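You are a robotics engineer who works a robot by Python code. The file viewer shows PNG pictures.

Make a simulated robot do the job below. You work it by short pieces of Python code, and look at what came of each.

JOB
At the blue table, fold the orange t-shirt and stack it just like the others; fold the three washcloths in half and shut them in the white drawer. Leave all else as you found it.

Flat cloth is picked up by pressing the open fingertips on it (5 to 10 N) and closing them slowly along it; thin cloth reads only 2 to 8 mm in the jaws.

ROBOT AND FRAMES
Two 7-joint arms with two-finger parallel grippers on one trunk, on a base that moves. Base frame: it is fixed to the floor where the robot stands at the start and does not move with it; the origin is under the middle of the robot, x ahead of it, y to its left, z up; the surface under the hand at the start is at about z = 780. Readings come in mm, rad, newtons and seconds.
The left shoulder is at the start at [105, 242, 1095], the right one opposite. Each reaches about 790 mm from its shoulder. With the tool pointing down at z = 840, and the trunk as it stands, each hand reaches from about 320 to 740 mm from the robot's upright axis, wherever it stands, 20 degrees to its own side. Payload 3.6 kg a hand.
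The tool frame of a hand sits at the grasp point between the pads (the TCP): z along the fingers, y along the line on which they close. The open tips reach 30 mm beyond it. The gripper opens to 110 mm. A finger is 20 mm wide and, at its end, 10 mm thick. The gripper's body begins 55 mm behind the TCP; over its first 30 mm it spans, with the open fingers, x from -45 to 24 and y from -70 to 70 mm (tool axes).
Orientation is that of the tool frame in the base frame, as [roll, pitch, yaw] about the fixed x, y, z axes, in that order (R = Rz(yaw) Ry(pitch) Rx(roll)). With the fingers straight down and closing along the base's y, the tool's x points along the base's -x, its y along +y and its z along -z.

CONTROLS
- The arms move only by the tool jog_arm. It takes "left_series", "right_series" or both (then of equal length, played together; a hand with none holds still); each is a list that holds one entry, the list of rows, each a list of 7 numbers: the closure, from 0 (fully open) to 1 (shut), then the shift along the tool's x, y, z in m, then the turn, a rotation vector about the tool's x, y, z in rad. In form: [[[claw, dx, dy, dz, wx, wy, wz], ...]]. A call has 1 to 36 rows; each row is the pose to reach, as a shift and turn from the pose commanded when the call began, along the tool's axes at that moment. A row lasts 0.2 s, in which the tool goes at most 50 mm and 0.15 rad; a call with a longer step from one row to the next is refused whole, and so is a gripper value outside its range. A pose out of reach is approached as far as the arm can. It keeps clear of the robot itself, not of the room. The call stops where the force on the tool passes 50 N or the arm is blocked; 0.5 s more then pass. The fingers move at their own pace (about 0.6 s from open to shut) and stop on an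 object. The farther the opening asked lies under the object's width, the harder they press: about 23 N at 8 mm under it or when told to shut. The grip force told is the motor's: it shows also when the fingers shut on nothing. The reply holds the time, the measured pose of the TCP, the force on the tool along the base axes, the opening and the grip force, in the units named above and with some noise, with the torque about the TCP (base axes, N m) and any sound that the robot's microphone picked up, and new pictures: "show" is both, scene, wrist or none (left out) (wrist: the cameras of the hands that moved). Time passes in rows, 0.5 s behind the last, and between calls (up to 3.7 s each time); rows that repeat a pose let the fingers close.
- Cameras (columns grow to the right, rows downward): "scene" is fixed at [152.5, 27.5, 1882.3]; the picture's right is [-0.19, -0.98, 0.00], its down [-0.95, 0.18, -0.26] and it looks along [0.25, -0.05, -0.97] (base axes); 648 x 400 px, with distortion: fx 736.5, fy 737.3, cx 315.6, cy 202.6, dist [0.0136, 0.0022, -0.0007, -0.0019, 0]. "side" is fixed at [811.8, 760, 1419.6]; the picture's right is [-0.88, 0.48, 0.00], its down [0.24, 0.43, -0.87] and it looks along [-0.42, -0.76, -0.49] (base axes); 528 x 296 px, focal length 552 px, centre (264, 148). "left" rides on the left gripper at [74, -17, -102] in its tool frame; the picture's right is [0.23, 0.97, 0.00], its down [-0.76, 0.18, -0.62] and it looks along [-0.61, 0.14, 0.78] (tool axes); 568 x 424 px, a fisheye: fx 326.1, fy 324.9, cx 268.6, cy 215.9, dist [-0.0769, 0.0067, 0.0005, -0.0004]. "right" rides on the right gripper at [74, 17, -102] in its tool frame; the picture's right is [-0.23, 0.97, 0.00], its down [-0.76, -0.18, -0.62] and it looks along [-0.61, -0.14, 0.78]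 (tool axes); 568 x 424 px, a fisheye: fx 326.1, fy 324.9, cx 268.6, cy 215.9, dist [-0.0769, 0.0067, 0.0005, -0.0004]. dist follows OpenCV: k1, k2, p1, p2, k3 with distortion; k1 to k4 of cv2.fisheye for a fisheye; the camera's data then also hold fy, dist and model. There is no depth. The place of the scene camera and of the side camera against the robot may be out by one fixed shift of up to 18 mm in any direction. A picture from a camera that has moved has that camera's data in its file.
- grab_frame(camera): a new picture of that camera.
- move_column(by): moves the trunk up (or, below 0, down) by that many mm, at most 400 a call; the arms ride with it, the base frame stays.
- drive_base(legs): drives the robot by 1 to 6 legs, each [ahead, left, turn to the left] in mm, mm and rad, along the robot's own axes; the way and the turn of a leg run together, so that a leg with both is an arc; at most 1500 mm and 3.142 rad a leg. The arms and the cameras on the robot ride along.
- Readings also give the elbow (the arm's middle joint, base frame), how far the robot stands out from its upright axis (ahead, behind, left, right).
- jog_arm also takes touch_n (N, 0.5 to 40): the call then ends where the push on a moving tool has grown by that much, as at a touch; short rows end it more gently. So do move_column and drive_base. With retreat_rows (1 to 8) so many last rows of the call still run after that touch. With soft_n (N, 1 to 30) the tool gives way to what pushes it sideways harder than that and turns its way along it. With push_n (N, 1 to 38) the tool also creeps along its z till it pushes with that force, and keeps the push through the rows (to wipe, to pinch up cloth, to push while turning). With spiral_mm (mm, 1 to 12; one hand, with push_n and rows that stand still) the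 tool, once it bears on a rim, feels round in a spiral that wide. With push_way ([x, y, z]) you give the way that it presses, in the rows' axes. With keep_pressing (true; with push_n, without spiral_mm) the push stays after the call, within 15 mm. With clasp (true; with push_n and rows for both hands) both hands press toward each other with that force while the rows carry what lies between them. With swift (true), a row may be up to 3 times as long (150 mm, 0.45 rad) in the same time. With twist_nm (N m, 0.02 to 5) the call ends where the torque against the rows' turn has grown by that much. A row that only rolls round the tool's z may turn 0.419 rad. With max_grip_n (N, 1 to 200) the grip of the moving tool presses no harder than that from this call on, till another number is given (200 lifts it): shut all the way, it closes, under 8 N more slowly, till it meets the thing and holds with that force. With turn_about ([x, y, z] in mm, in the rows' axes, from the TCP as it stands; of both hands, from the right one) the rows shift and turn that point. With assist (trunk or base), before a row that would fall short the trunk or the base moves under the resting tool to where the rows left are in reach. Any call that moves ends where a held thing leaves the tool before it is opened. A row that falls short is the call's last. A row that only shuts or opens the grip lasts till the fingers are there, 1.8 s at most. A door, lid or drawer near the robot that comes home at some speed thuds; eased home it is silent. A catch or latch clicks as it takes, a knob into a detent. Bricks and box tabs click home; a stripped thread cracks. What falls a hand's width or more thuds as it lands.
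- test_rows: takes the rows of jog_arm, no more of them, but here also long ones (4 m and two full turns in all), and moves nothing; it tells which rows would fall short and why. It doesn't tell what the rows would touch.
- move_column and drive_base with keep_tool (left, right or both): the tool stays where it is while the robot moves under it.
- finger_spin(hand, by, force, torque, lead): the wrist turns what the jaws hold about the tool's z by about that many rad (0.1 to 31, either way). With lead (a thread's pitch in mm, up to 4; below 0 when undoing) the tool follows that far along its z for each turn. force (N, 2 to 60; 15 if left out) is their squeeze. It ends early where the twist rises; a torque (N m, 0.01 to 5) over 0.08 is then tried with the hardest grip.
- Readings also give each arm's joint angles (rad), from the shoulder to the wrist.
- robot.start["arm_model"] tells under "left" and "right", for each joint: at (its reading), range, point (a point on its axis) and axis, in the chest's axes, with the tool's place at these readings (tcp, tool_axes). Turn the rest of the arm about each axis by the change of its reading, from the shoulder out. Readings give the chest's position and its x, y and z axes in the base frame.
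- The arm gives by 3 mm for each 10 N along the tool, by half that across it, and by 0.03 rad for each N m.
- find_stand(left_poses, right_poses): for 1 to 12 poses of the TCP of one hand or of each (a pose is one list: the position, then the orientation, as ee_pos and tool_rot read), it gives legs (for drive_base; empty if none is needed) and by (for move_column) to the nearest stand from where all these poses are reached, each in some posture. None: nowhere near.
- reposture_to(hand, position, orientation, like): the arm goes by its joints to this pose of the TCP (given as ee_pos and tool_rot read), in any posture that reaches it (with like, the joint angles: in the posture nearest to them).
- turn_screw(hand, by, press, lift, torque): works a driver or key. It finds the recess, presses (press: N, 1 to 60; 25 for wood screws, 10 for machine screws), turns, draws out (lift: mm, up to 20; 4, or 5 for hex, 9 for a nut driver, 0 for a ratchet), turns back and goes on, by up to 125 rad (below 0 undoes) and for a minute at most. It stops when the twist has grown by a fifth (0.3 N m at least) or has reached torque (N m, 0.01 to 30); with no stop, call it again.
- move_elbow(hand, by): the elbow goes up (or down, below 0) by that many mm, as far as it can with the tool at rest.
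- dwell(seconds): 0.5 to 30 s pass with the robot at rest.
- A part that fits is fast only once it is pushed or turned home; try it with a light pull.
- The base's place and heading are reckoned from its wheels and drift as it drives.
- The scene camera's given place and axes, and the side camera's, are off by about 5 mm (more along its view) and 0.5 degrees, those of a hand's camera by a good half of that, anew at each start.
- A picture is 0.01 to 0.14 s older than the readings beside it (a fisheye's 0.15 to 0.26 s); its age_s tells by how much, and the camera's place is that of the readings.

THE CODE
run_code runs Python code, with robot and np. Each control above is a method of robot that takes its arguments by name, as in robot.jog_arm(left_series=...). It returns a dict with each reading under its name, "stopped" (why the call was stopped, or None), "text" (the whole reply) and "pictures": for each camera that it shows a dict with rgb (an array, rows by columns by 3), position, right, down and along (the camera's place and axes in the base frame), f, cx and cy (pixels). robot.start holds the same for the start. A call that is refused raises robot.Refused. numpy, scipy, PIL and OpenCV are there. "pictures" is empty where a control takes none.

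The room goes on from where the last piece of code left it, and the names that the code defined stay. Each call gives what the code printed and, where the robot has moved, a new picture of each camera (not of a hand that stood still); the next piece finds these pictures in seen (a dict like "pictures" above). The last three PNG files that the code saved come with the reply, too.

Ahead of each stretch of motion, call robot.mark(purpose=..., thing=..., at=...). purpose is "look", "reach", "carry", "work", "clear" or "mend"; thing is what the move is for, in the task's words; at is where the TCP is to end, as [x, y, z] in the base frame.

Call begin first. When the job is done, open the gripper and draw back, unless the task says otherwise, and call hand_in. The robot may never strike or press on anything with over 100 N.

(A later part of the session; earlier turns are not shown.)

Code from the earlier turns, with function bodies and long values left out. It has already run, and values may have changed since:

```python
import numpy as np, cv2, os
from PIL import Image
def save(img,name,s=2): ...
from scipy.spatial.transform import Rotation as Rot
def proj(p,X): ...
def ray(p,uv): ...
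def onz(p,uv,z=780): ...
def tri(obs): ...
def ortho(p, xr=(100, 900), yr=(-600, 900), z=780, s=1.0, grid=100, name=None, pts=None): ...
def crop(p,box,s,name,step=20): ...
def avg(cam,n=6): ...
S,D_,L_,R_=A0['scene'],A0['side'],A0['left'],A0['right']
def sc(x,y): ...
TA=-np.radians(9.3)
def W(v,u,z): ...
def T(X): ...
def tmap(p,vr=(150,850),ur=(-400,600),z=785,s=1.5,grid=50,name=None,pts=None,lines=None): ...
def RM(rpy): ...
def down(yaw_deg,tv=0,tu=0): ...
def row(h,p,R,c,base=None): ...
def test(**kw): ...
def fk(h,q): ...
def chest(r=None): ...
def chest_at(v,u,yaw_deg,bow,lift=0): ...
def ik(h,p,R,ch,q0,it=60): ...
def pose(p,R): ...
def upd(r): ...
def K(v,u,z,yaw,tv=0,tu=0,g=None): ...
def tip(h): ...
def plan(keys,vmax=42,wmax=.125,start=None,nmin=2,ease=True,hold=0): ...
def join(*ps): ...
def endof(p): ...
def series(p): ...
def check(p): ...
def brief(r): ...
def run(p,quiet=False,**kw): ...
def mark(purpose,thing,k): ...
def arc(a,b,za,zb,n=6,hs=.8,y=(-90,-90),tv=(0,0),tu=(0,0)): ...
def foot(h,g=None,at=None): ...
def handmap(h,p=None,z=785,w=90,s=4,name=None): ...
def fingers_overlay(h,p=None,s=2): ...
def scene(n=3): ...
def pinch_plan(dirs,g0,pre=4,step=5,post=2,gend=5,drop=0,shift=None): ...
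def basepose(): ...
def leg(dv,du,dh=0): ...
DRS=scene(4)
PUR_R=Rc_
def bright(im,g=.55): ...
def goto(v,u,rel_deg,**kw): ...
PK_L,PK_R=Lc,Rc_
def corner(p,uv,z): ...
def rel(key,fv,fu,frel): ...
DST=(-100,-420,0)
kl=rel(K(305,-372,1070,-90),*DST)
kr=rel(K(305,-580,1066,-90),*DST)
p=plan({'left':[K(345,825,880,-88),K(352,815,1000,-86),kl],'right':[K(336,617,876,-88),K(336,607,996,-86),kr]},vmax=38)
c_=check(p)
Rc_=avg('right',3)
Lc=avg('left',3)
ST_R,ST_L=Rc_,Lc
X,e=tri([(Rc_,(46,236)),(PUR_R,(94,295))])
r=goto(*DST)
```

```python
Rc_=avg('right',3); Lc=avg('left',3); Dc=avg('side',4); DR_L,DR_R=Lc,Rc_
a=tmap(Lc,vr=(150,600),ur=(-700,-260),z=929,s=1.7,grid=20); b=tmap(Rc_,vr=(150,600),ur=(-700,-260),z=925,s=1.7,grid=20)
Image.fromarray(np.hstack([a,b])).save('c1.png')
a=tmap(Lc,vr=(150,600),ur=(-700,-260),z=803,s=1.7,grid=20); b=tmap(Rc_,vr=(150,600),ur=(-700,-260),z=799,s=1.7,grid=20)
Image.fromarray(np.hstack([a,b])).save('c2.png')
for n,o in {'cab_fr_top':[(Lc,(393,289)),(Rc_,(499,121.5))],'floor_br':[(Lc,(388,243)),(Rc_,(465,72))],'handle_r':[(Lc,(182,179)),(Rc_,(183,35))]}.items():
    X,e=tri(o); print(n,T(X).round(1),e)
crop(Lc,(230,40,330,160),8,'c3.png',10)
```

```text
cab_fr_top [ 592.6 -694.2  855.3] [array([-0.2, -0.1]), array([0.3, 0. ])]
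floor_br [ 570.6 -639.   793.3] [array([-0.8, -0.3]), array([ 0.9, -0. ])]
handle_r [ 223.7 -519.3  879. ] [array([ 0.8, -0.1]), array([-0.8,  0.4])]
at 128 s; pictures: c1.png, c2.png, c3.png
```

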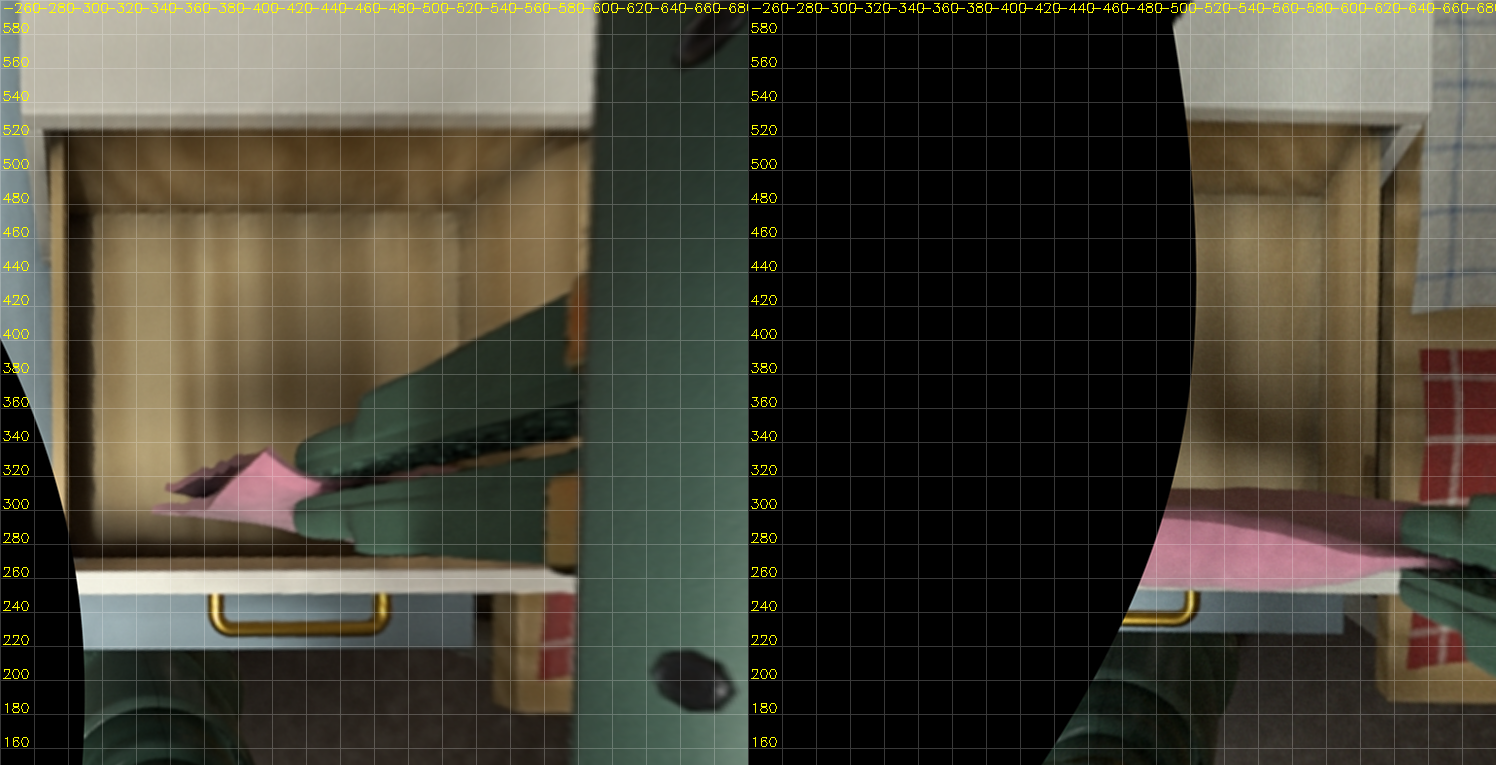

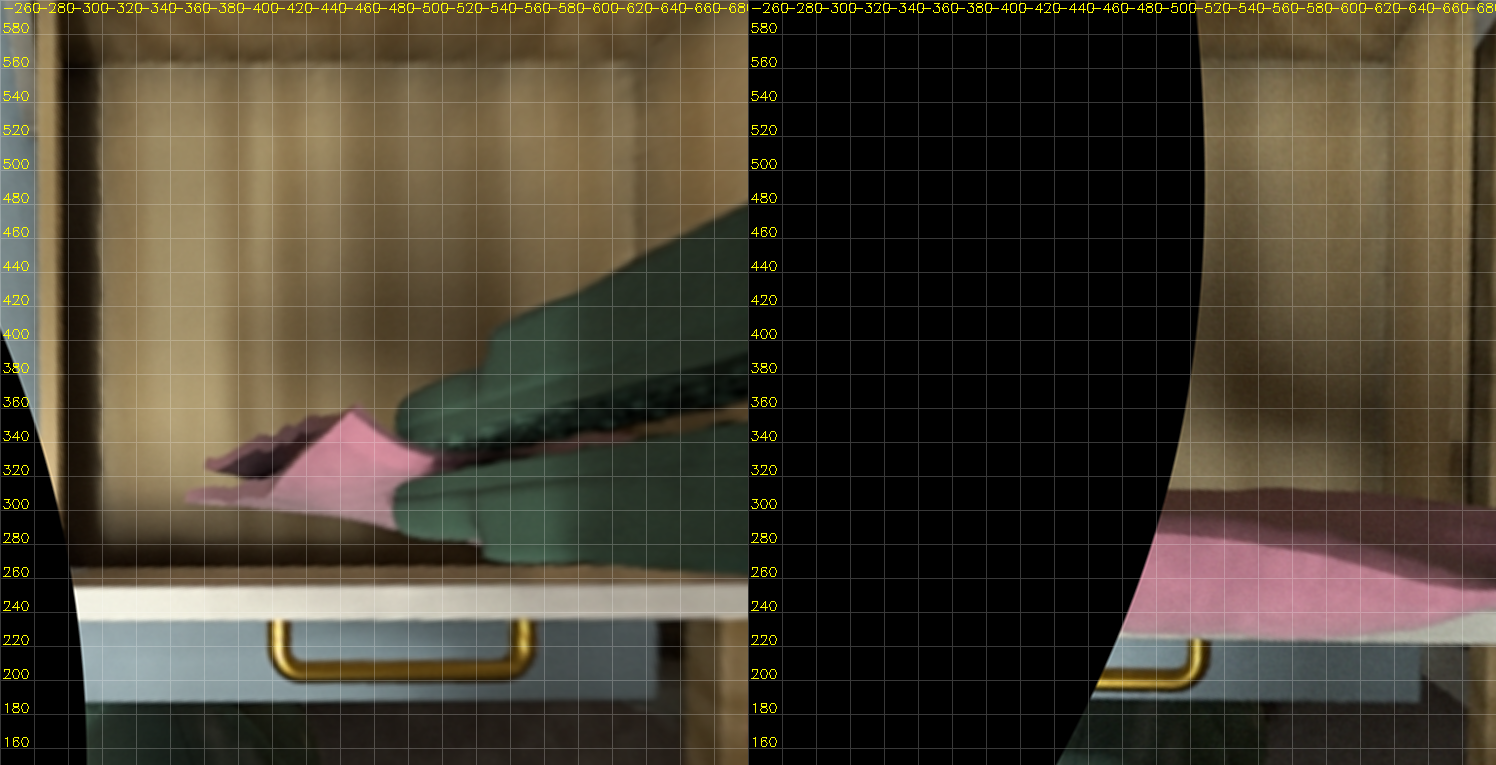

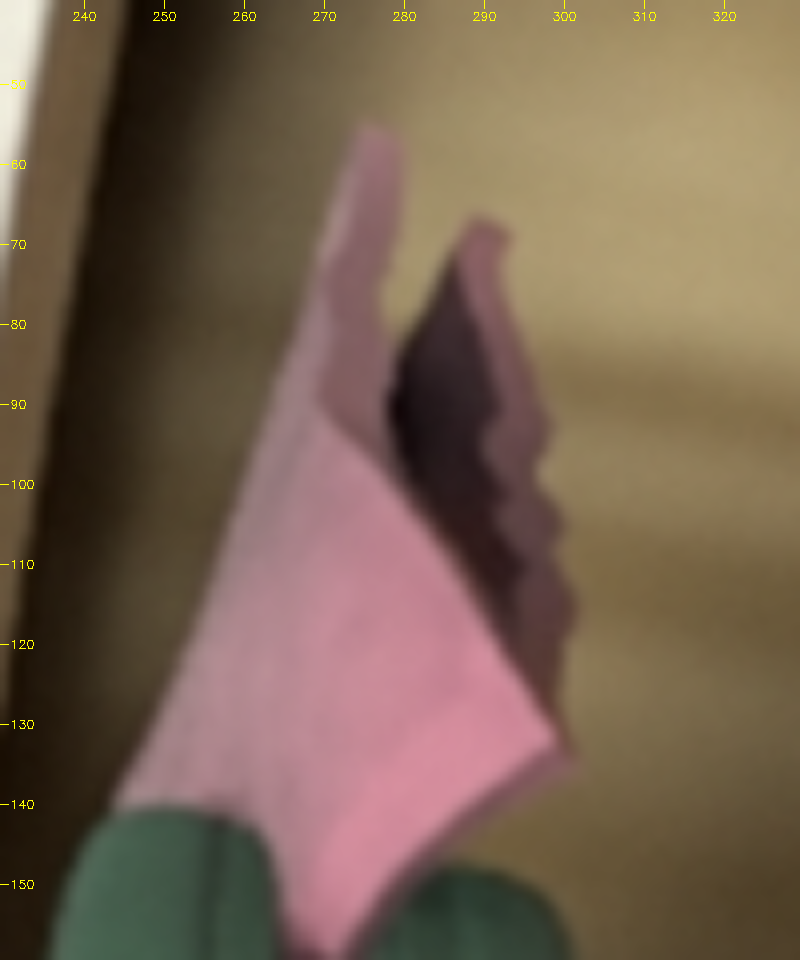

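```python
def lay_keys(uc,sep,v0,zf,L=118,dv=(0,0),tilt=-12,over=8):
    ks={}
    for h,s,dz,d in (('left',1,0,dv[0]),('right',-1,-4,dv[1])):
        u=uc+s*sep/2; v=v0+d
        ks[h]=[K(v+2,u,zf+L+75+dz,-90),K(v,u,zf+L+16+dz,-90),K(v+18,u,zf+L+1+dz,-90),K(v+53,u,zf+L-11+dz,-90,tilt*.3),
               K(v+93,u,zf+L*.6+dz,-90,tilt*.7),K(v+L+over,u,zf+17+dz,-90,tilt)]
    return ks
p=plan(lay_keys(-460,206,292,799),vmax=30)
c_=check(p); print(c_)
if 'every row' in c_:
    mark('carry','pink washcloth',K(418,-357,816,-90,-12))
    r=run(p,show='both'); H=r['pictures']
    a=tmap(H['left'],vr=(240,540),ur=(-640,-280),z=804,s=2,grid=20); b=tmap(H['right'],vr=(240,540),ur=(-640,-280),z=800,s=2,grid=20)
    Image.fromarray(np.hstack([a,b])).save('c1.png')
```

```text
12 rows: every row is in reach
t=131.1 stopped=None
 left: tip=[ 417.9 -356.8  815.8] gap=4.3 grip=23.0 F=[-0.1, 0.5, 0.3] q=[ 1.59  0.33 -1.44  1.41  2.25 -2.09  0.24]
 right: tip=[ 417.8 -563.   811.6] gap=4.6 grip=22.3 F=[0.0, 0.3, 0.1] q=[ 1.78  0.45 -1.74  1.46 -1.97  1.82 -1.18] 
 left joints allow a turn about the tool's z of: [3.665, -3.491] | right joints allow a turn about the tool's z of: [4.538, -1.745]
at 131 s; pictures: scene, right, left, side, c1.png
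```

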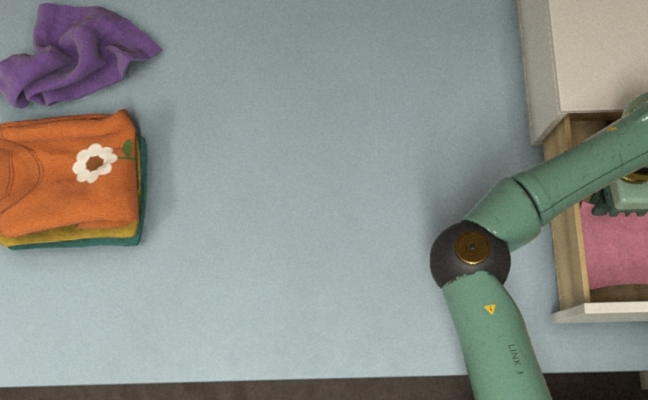

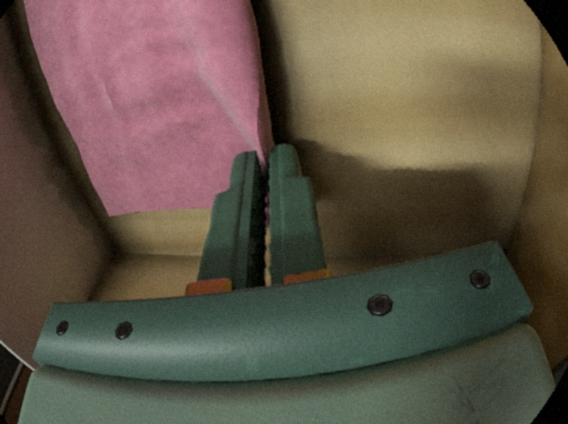

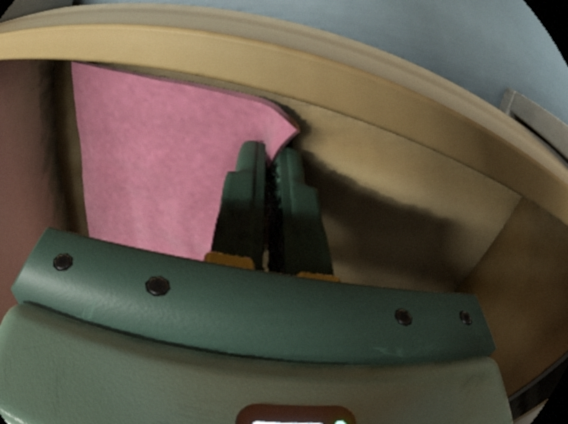

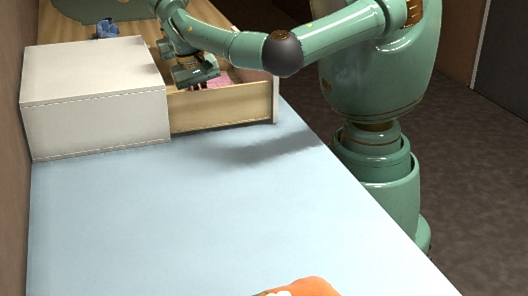

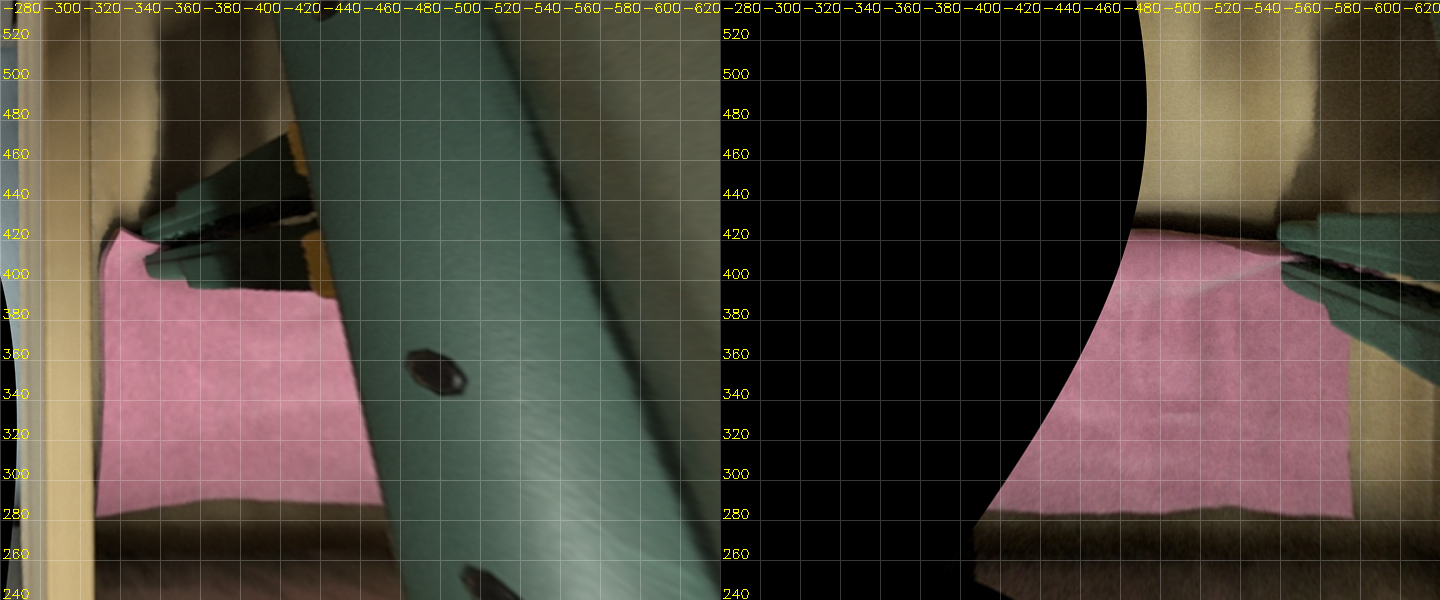

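```python
def release_keys(zout=975):
    tl,tr=tip('left'),tip('right')
    a=plan({'left':[K(tl[0]+3,tl[1],tl[2]+1,-90,-11,g=24)],'right':[K(tr[0]+3,tr[1],tr[2]+1,-90,-11,g=24)]},nmin=2)
    b=plan({h:[K(t[0]+22,t[1],t[2]+5,-90,-3,g=24),K(t[0]+18,t[1],t[2]+70,-90,0,g=30),K(t[0]-10,t[1],zout,-90,0,g=44)] for h,t in(('left',tl),('right',tr))},start=endof(a),vmax=36)
    return join(a,b)
p=release_keys(); c_=check(p); print(c_)
if 'every row' in c_:
    mark('clear','pink washcloth',K(408,-357,975,-90))
    r=run(p,show='both'); H=r['pictures']
    a=tmap(H['left'],vr=(240,540),ur=(-640,-280),z=804,s=2,grid=20); b=tmap(H['right'],vr=(240,540),ur=(-640,-280),z=800,s=2,grid=20)
    Image.fromarray(np.hstack([a,b])).save('c1.png')
    crop(avg('side',4),(140,20,300,140),8,'c2.png',10)
```

```text
9 rows: every row is in reach
t=133.5 stopped=None
 left: tip=[ 407.8 -356.5  975.7] gap=45.1 grip=0.1 F=[-0.1, 0.0, 0.3] q=[ 1.97  0.41 -1.45  1.65  2.47 -2.15  0.47]
 right: tip=[ 407.6 -563.4  975.4] gap=44.5 grip=0.0 F=[0.3, 0.0, 0.5] q=[ 2.11  0.55 -1.65  1.7  -1.96  1.97 -1.09] 
 left joints allow a turn about the tool's z of: [4.014, -3.316] | right joints allow a turn about the tool's z of: [4.538, -1.92]
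at 134 s; pictures: scene, right, left, side, c1.png, c2.png
```

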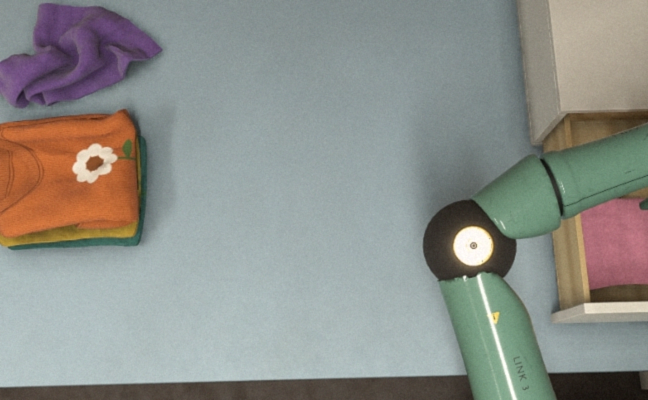

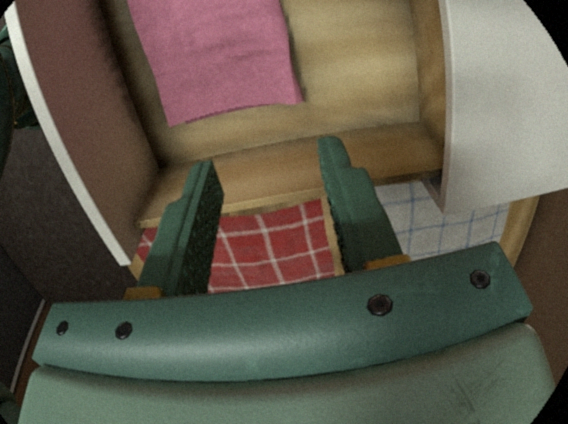

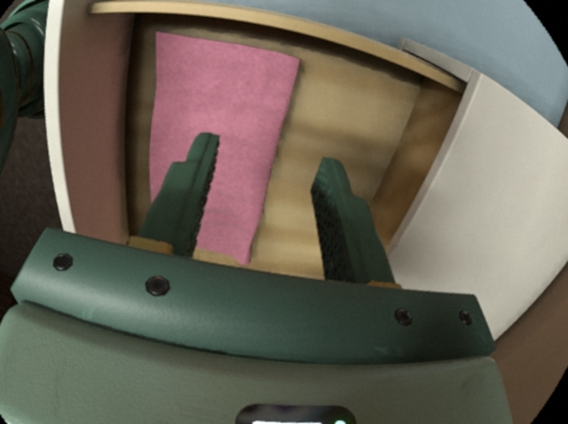

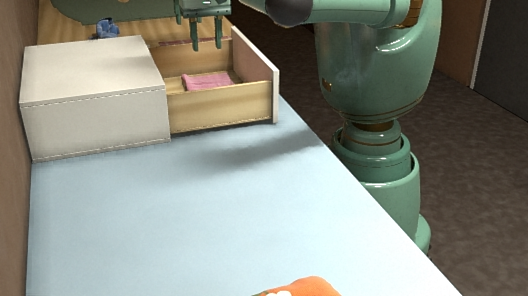

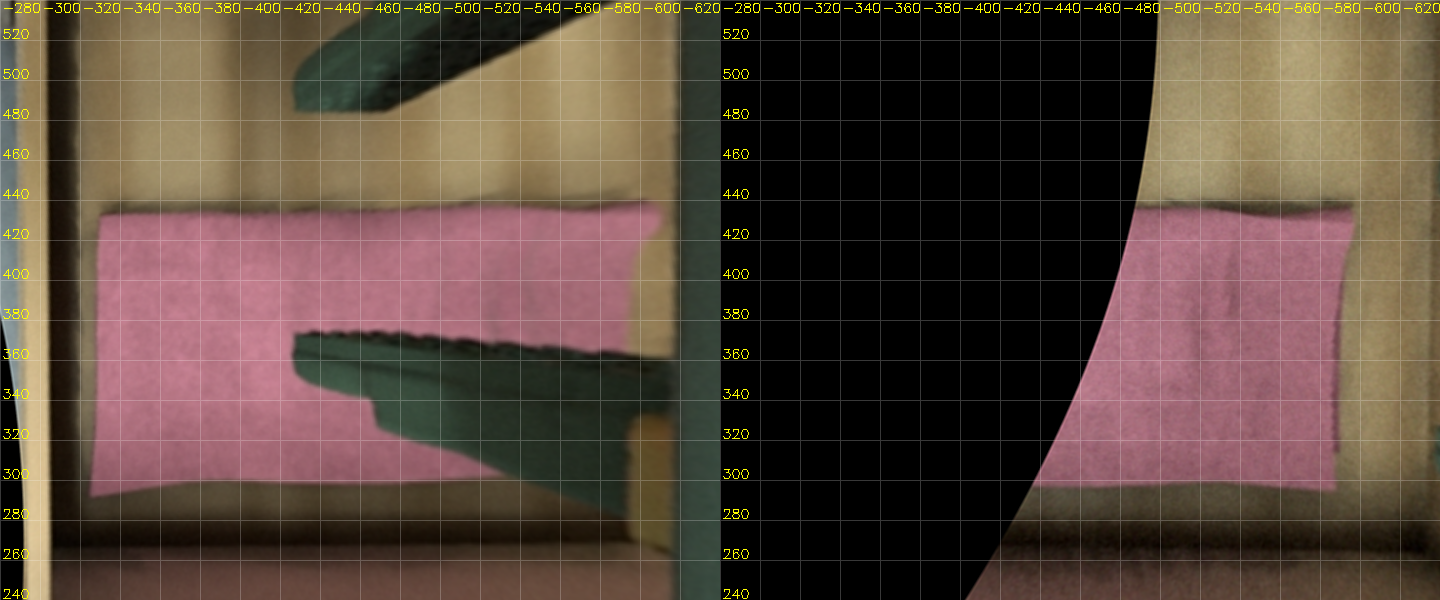

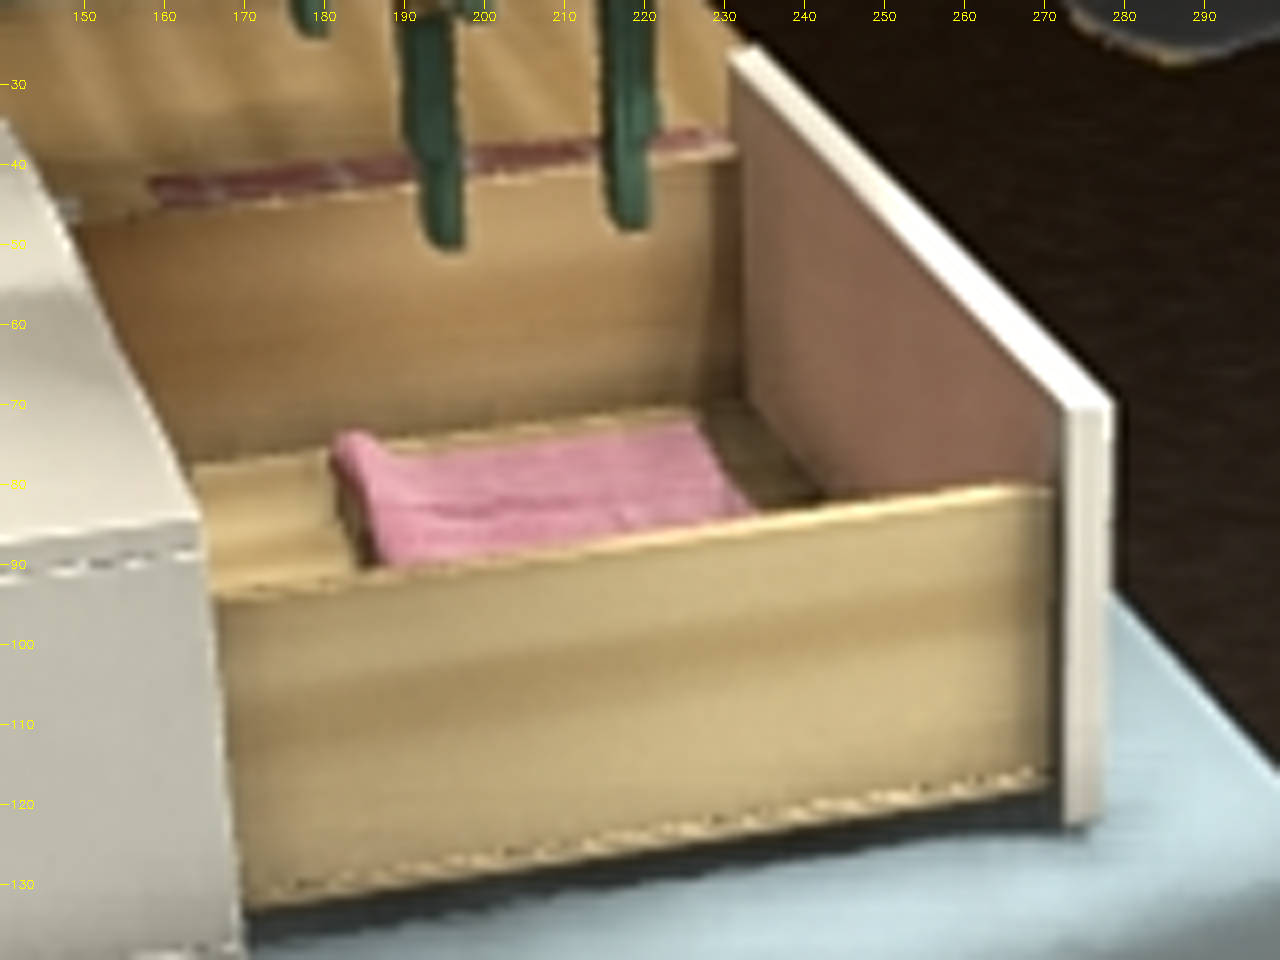

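```python
crop(bright(PK_L['rgb']),(60,0,480,130),3.6,'c1.png',10)
for n,uv in dict(a=(242,18),b=(224,16),c=(240,32),d=(402,66),e=(400,76),w=(160,33)).items():
    print(n,[T(onz(PK_L,uv,z)[0]).round() for z in (0,100,200)])
print(T(onz(DRS,(641,389),0)[0]))
print([T(onz(DR_L,uv,783)[0]).round() for uv in [(184,20),(170,215)]])
```

```text
a [array([251., 859.,   0.]), array([258., 865., 100.]), array([264., 871., 200.])]
b [array([197., 857.,   0.]), array([208., 863., 100.]), array([220., 869., 200.])]
c [array([255., 812.,   0.]), array([261., 823., 100.]), array([267., 833., 200.])]
d [array([782., 851.,  -0.]), array([736., 858., 100.]), array([689., 864., 200.])]
e [array([788., 814.,  -0.]), array([740., 824., 100.]), array([693., 835., 200.])]
w [array([  5., 778.,   0.]), array([ 36., 792., 100.]), array([ 67., 806., 200.])]
[ 145.58594576 -749.37097089    0.        ]
[array([ 182., -340.,  783.]), array([ 186., -659.,  783.])]
at 134 s; pictures: c1.png
```

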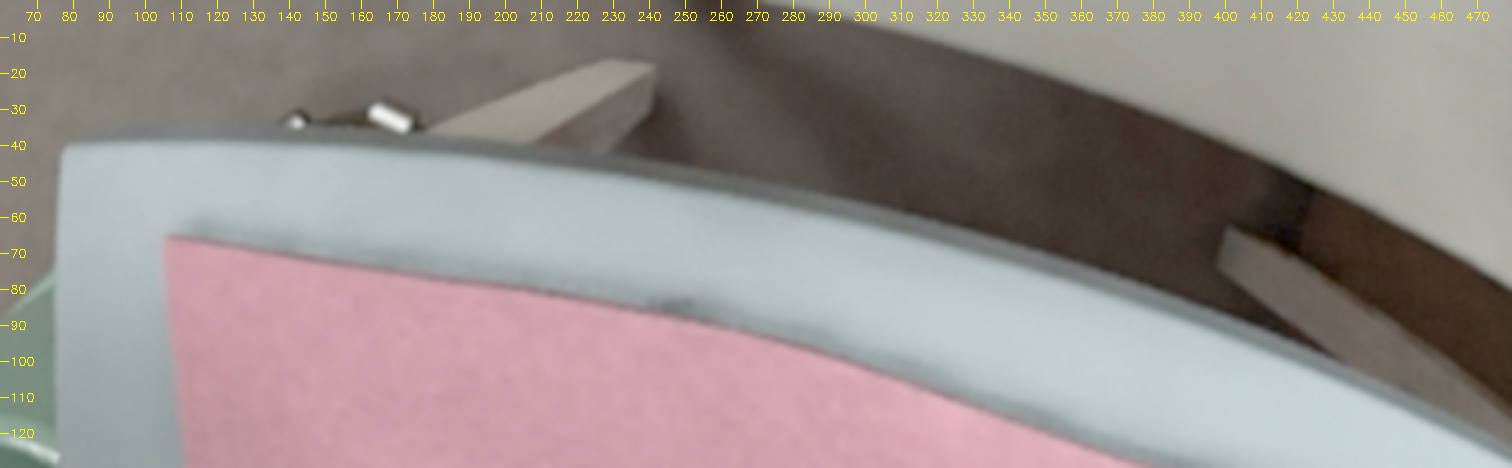

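```python
mark('reach','white washcloth',K(660,828,870,-90))
r=goto(-25,568,4)
Rc_=avg('right',2); Lc=avg('left',2)
a=tmap(Lc,vr=(130,850),ur=(500,900),z=785,s=1.5,grid=50); b=tmap(Rc_,vr=(130,850),ur=(250,650),z=781,s=1.5,grid=50)
Image.fromarray(np.hstack([a,b])).save('c1.png')
```

```text
leg [1.05185e+02 9.87799e+02 9.60000e-02] stopped None t 138.9 base [-28.7 564.3] 4.0 tips [477. 677. 975.] [497. 472. 975.]
at 139 s; pictures: scene, right, left, side, c1.png
```

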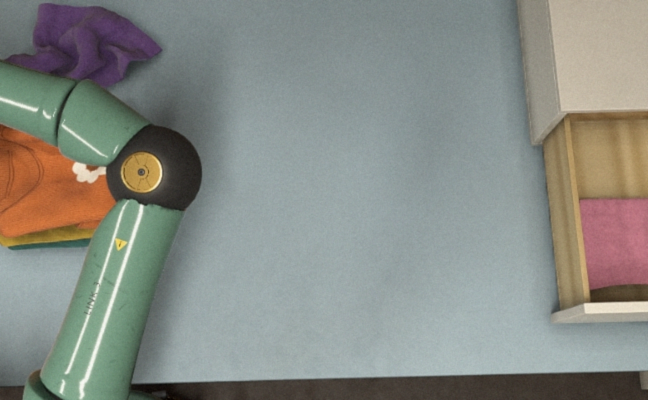

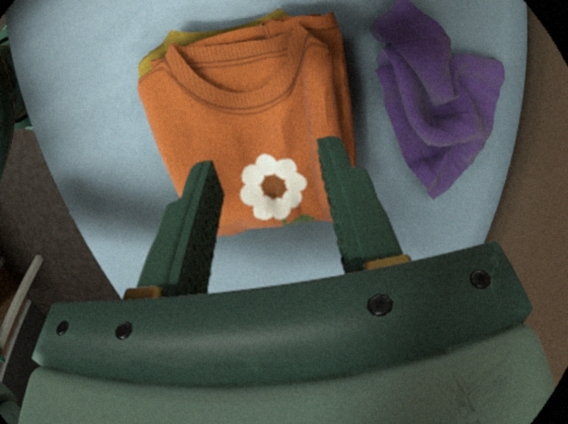

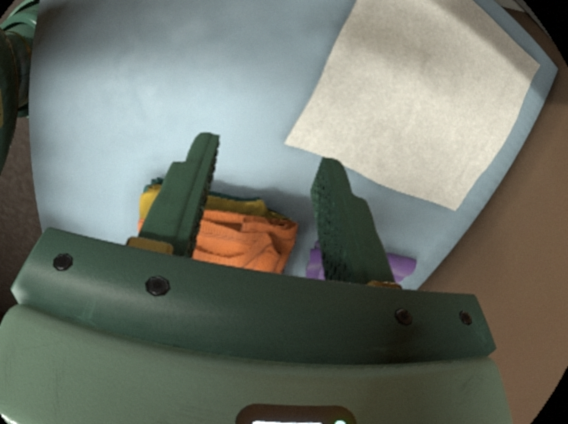

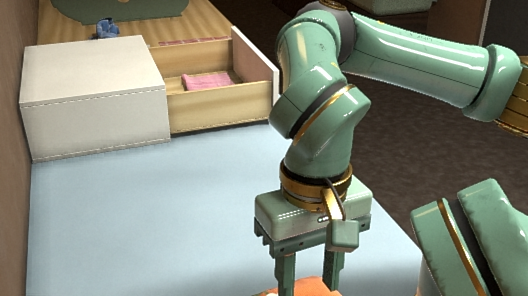

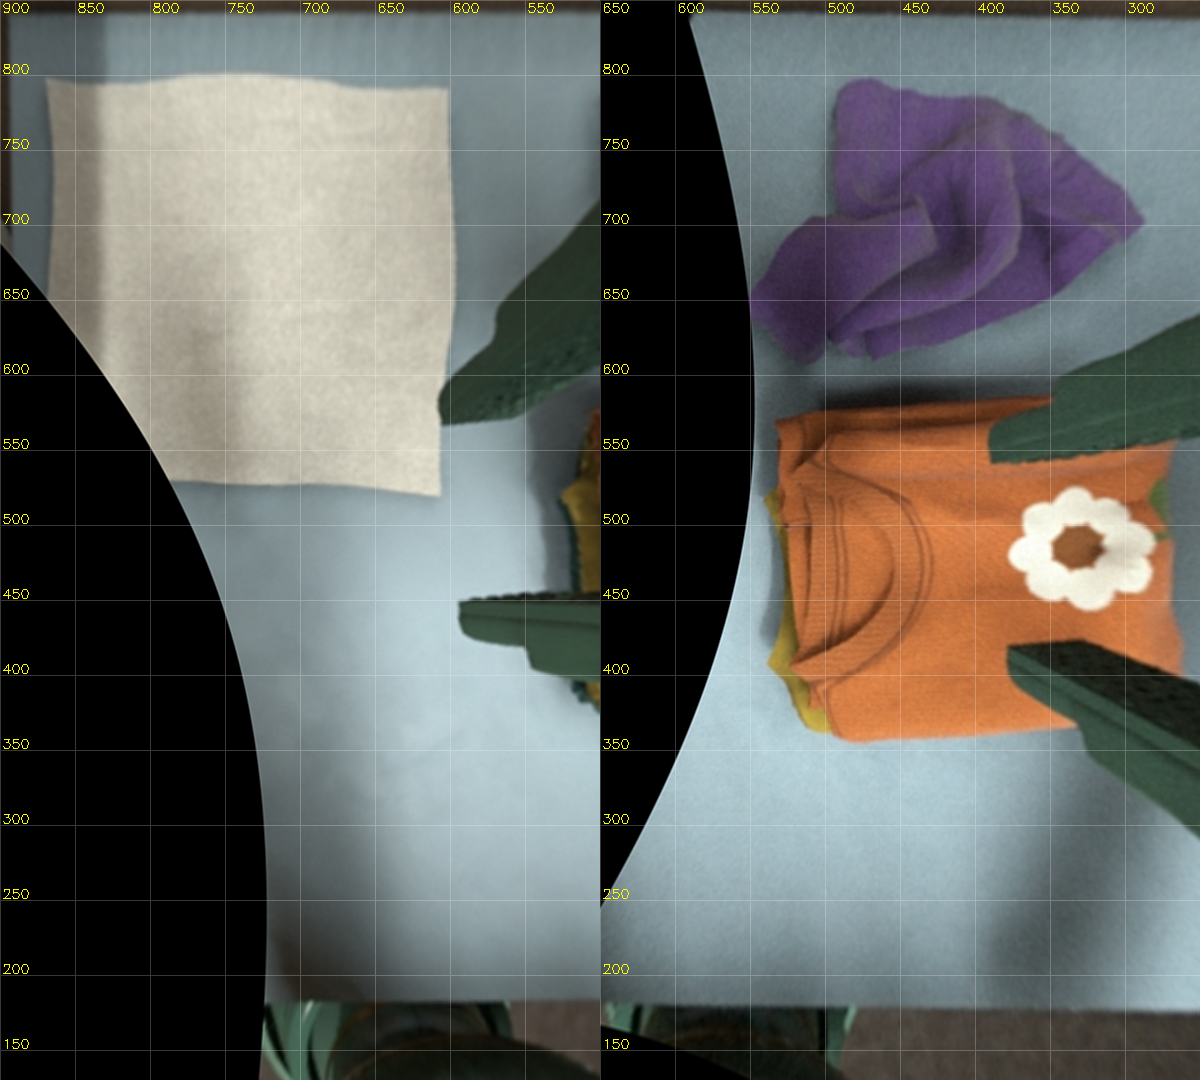

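```python
r=goto(0,579,4)
a=plan({'left':[K(630,815,900,-90),K(662,838,850,-90)],'right':[K(625,590,905,-90,0,8),K(658,626,846,-90,0,12)]})
b=plan({'left':[K(662,838,785,-90)],'right':[K(658,626,781,-90,0,12)]},start=endof(a))
c_=check(join(a,b)); print(c_)
if 'every row' in c_:
    r=run(a,show='both'); H=r['pictures']
    a=tmap(H['left'],vr=(480,850),ur=(700,950),z=785,s=2.8,grid=20); b=tmap(H['right'],vr=(480,850),ur=(500,750),z=781,s=2.8,grid=20)
    Image.fromarray(np.hstack([a,b])).save('c1.png')
```

```text
leg [29.621 12.687  0.   ] stopped None t 140.2 base [  1.3 579.6] 4.6 tips [505. 691. 976.] [526. 486. 975.]
11 rows: every row is in reach
t=142.4 stopped=None
 left: tip=[661.7 838.4 849.6] gap=45.1 grip=0.1 F=[-0.1, 0.4, 0.1] q=[ 1.64  0.31 -1.24  0.8   1.94 -2.04 -0.51]
 right: tip=[657.5 626.  846. ] gap=44.5 grip=0.1 F=[0.0, -0.1, 0.6] q=[ 1.76 -0.02 -1.6   0.67 -1.91  1.64 -1.31] 
 left joints allow a turn about the tool's z of: [2.443, -3.665] | right joints allow a turn about the tool's z of: [4.363, -1.571]
at 142 s; pictures: scene, right, left, side, c1.png
```

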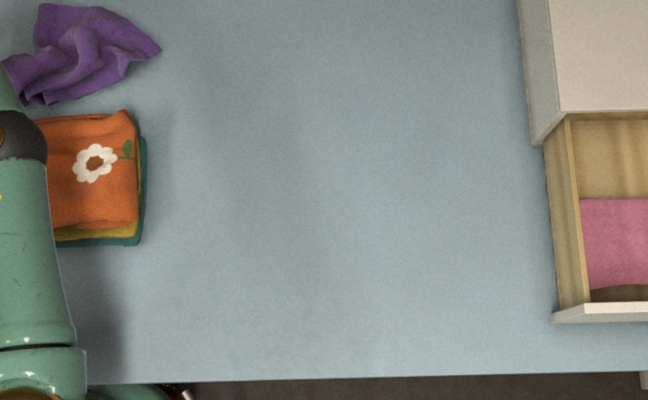

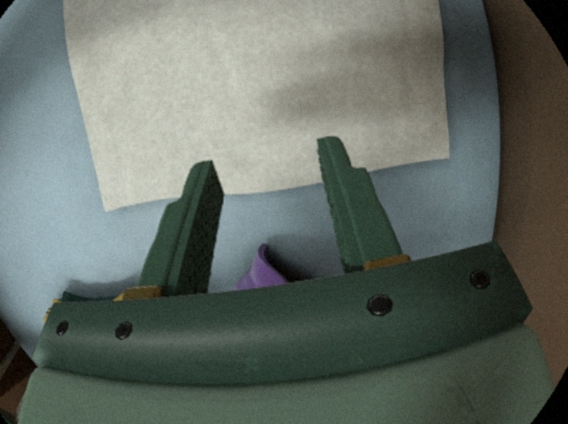

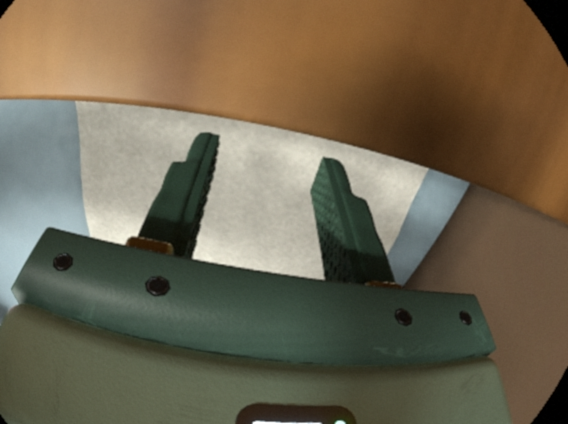

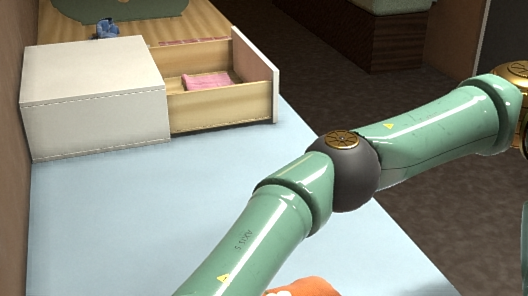

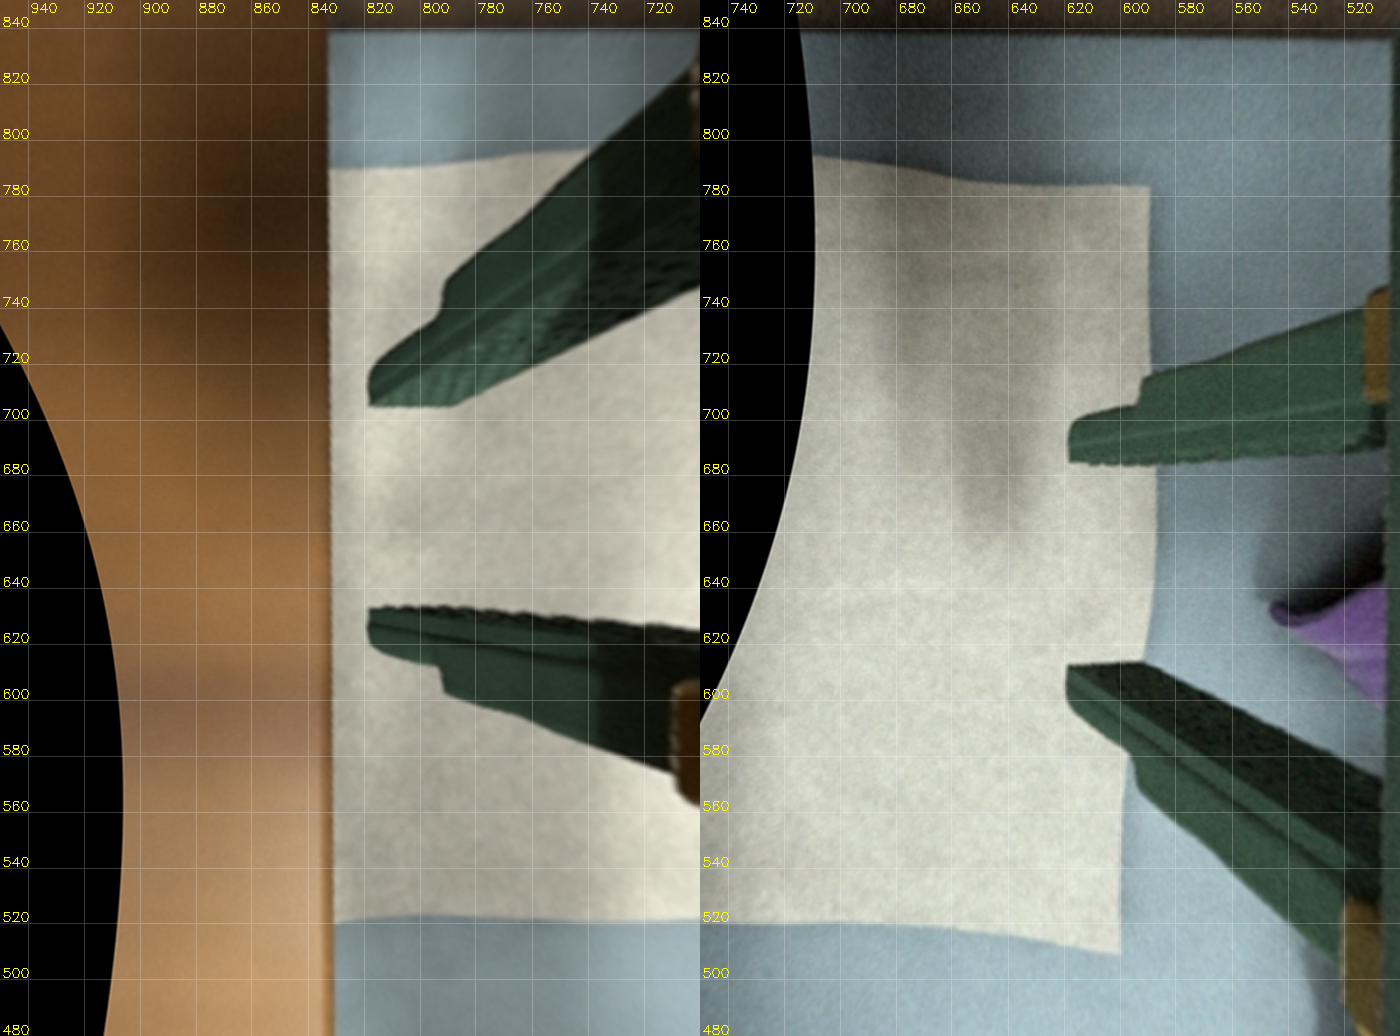

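```python
Lc=avg('left',3); WD=Lc; C=T(Lc['position']); print('cam',C)
e=[T(onz(Lc,uv,785)[0]) for uv in [(5,98),(150,107),(300,138),(450,177),(560,222)]]; print(np.round(e))
for nm,pic,uvs in [('t0 top/side edge',L_,[(562,304),(530,333),(497,362)]),('t0 far edge',L_,[(504,384),(540,373),(567,352)]),('t0 bottom',L_,[(543,258),(486,316)]),('t109',PK_L,[(493,68),(500,20),(540,97),(566,108)])]:
    print(nm,T(pic['position']).round())
    for uv in uvs: print('  ',uv,[T(onz(pic,uv,z)[0]).round().tolist() for z in (783,900,930,950)])
crop(bright(PK_L['rgb'],.8),(400,0,568,240),5,'c1.png',10)
crop(bright(Lc['rgb'],.9),(0,0,568,300),2.5,'c2.png',20)
crop(bright(ST_L['rgb'],.8),(400,0,568,240),5,'c3.png',10)
```

```text
cam [644.51460778 911.841527   982.2       ]
[[ 438.  831.  785.]
 [ 583.  831.  785.]
 [ 686.  828.  785.]
 [ 814.  831.  785.]
 [1040.  832.  785.]]
t0 top/side edge [ 377.  235. 1109.]
   (562, 304) [[587.0, 1434.0, 783.0], [511.0, 1003.0, 900.0], [492.0, 893.0, 930.0], [479.0, 819.0, 950.0]]
   (530, 333) [[755.0, 1422.0, 783.0], [619.0, 996.0, 900.0], [585.0, 887.0, 930.0], [561.0, 814.0, 950.0]]
   (497, 362) [[956.0, 1465.0, 783.0], [748.0, 1023.0, 900.0], [695.0, 910.0, 930.0], [659.0, 835.0, 950.0]]
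t0 far edge [ 377.  235. 1109.]
   (504, 384) [[1253.0, 2101.0, 783.0], [938.0, 1431.0, 900.0], [858.0, 1259.0, 930.0], [804.0, 1144.0, 950.0]]
   (540, 373) [[1221.0, 2775.0, 783.0], [918.0, 1863.0, 900.0], [840.0, 1629.0, 930.0], [788.0, 1473.0, 950.0]]
   (567, 352) [[950.0, 2822.0, 783.0], [744.0, 1893.0, 900.0], [691.0, 1654.0, 930.0], [656.0, 1495.0, 950.0]]
t0 bottom [ 377.  235. 1109.]
   (543, 258) [[491.0, 960.0, 783.0], [450.0, 699.0, 900.0], [439.0, 633.0, 930.0], [432.0, 588.0, 950.0]]
   (486, 316) [[706.0, 965.0, 783.0], [588.0, 703.0, 900.0], [557.0, 636.0, 930.0], [537.0, 591.0, 950.0]]
t109 [ 315.  918. 1002.]
   (493, 68) [[499.0, 939.0, 783.0], [401.0, 928.0, 900.0], [376.0, 925.0, 930.0], [359.0, 923.0, 950.0]]
   (500, 20) [[491.0, 985.0, 783.0], [397.0, 949.0, 900.0], [373.0, 940.0, 930.0], [357.0, 934.0, 950.0]]
   (540, 97) [[574.0, 946.0, 783.0], [436.0, 931.0, 900.0], [401.0, 927.0, 930.0], [377.0, 924.0, 950.0]]
   (566, 108) [[628.0, 959.0, 783.0], [461.0, 937.0, 900.0], [419.0, 931.0, 930.0], [390.0, 928.0, 950.0]]
at 142 s; pictures: c1.png, c2.png, c3.png
```

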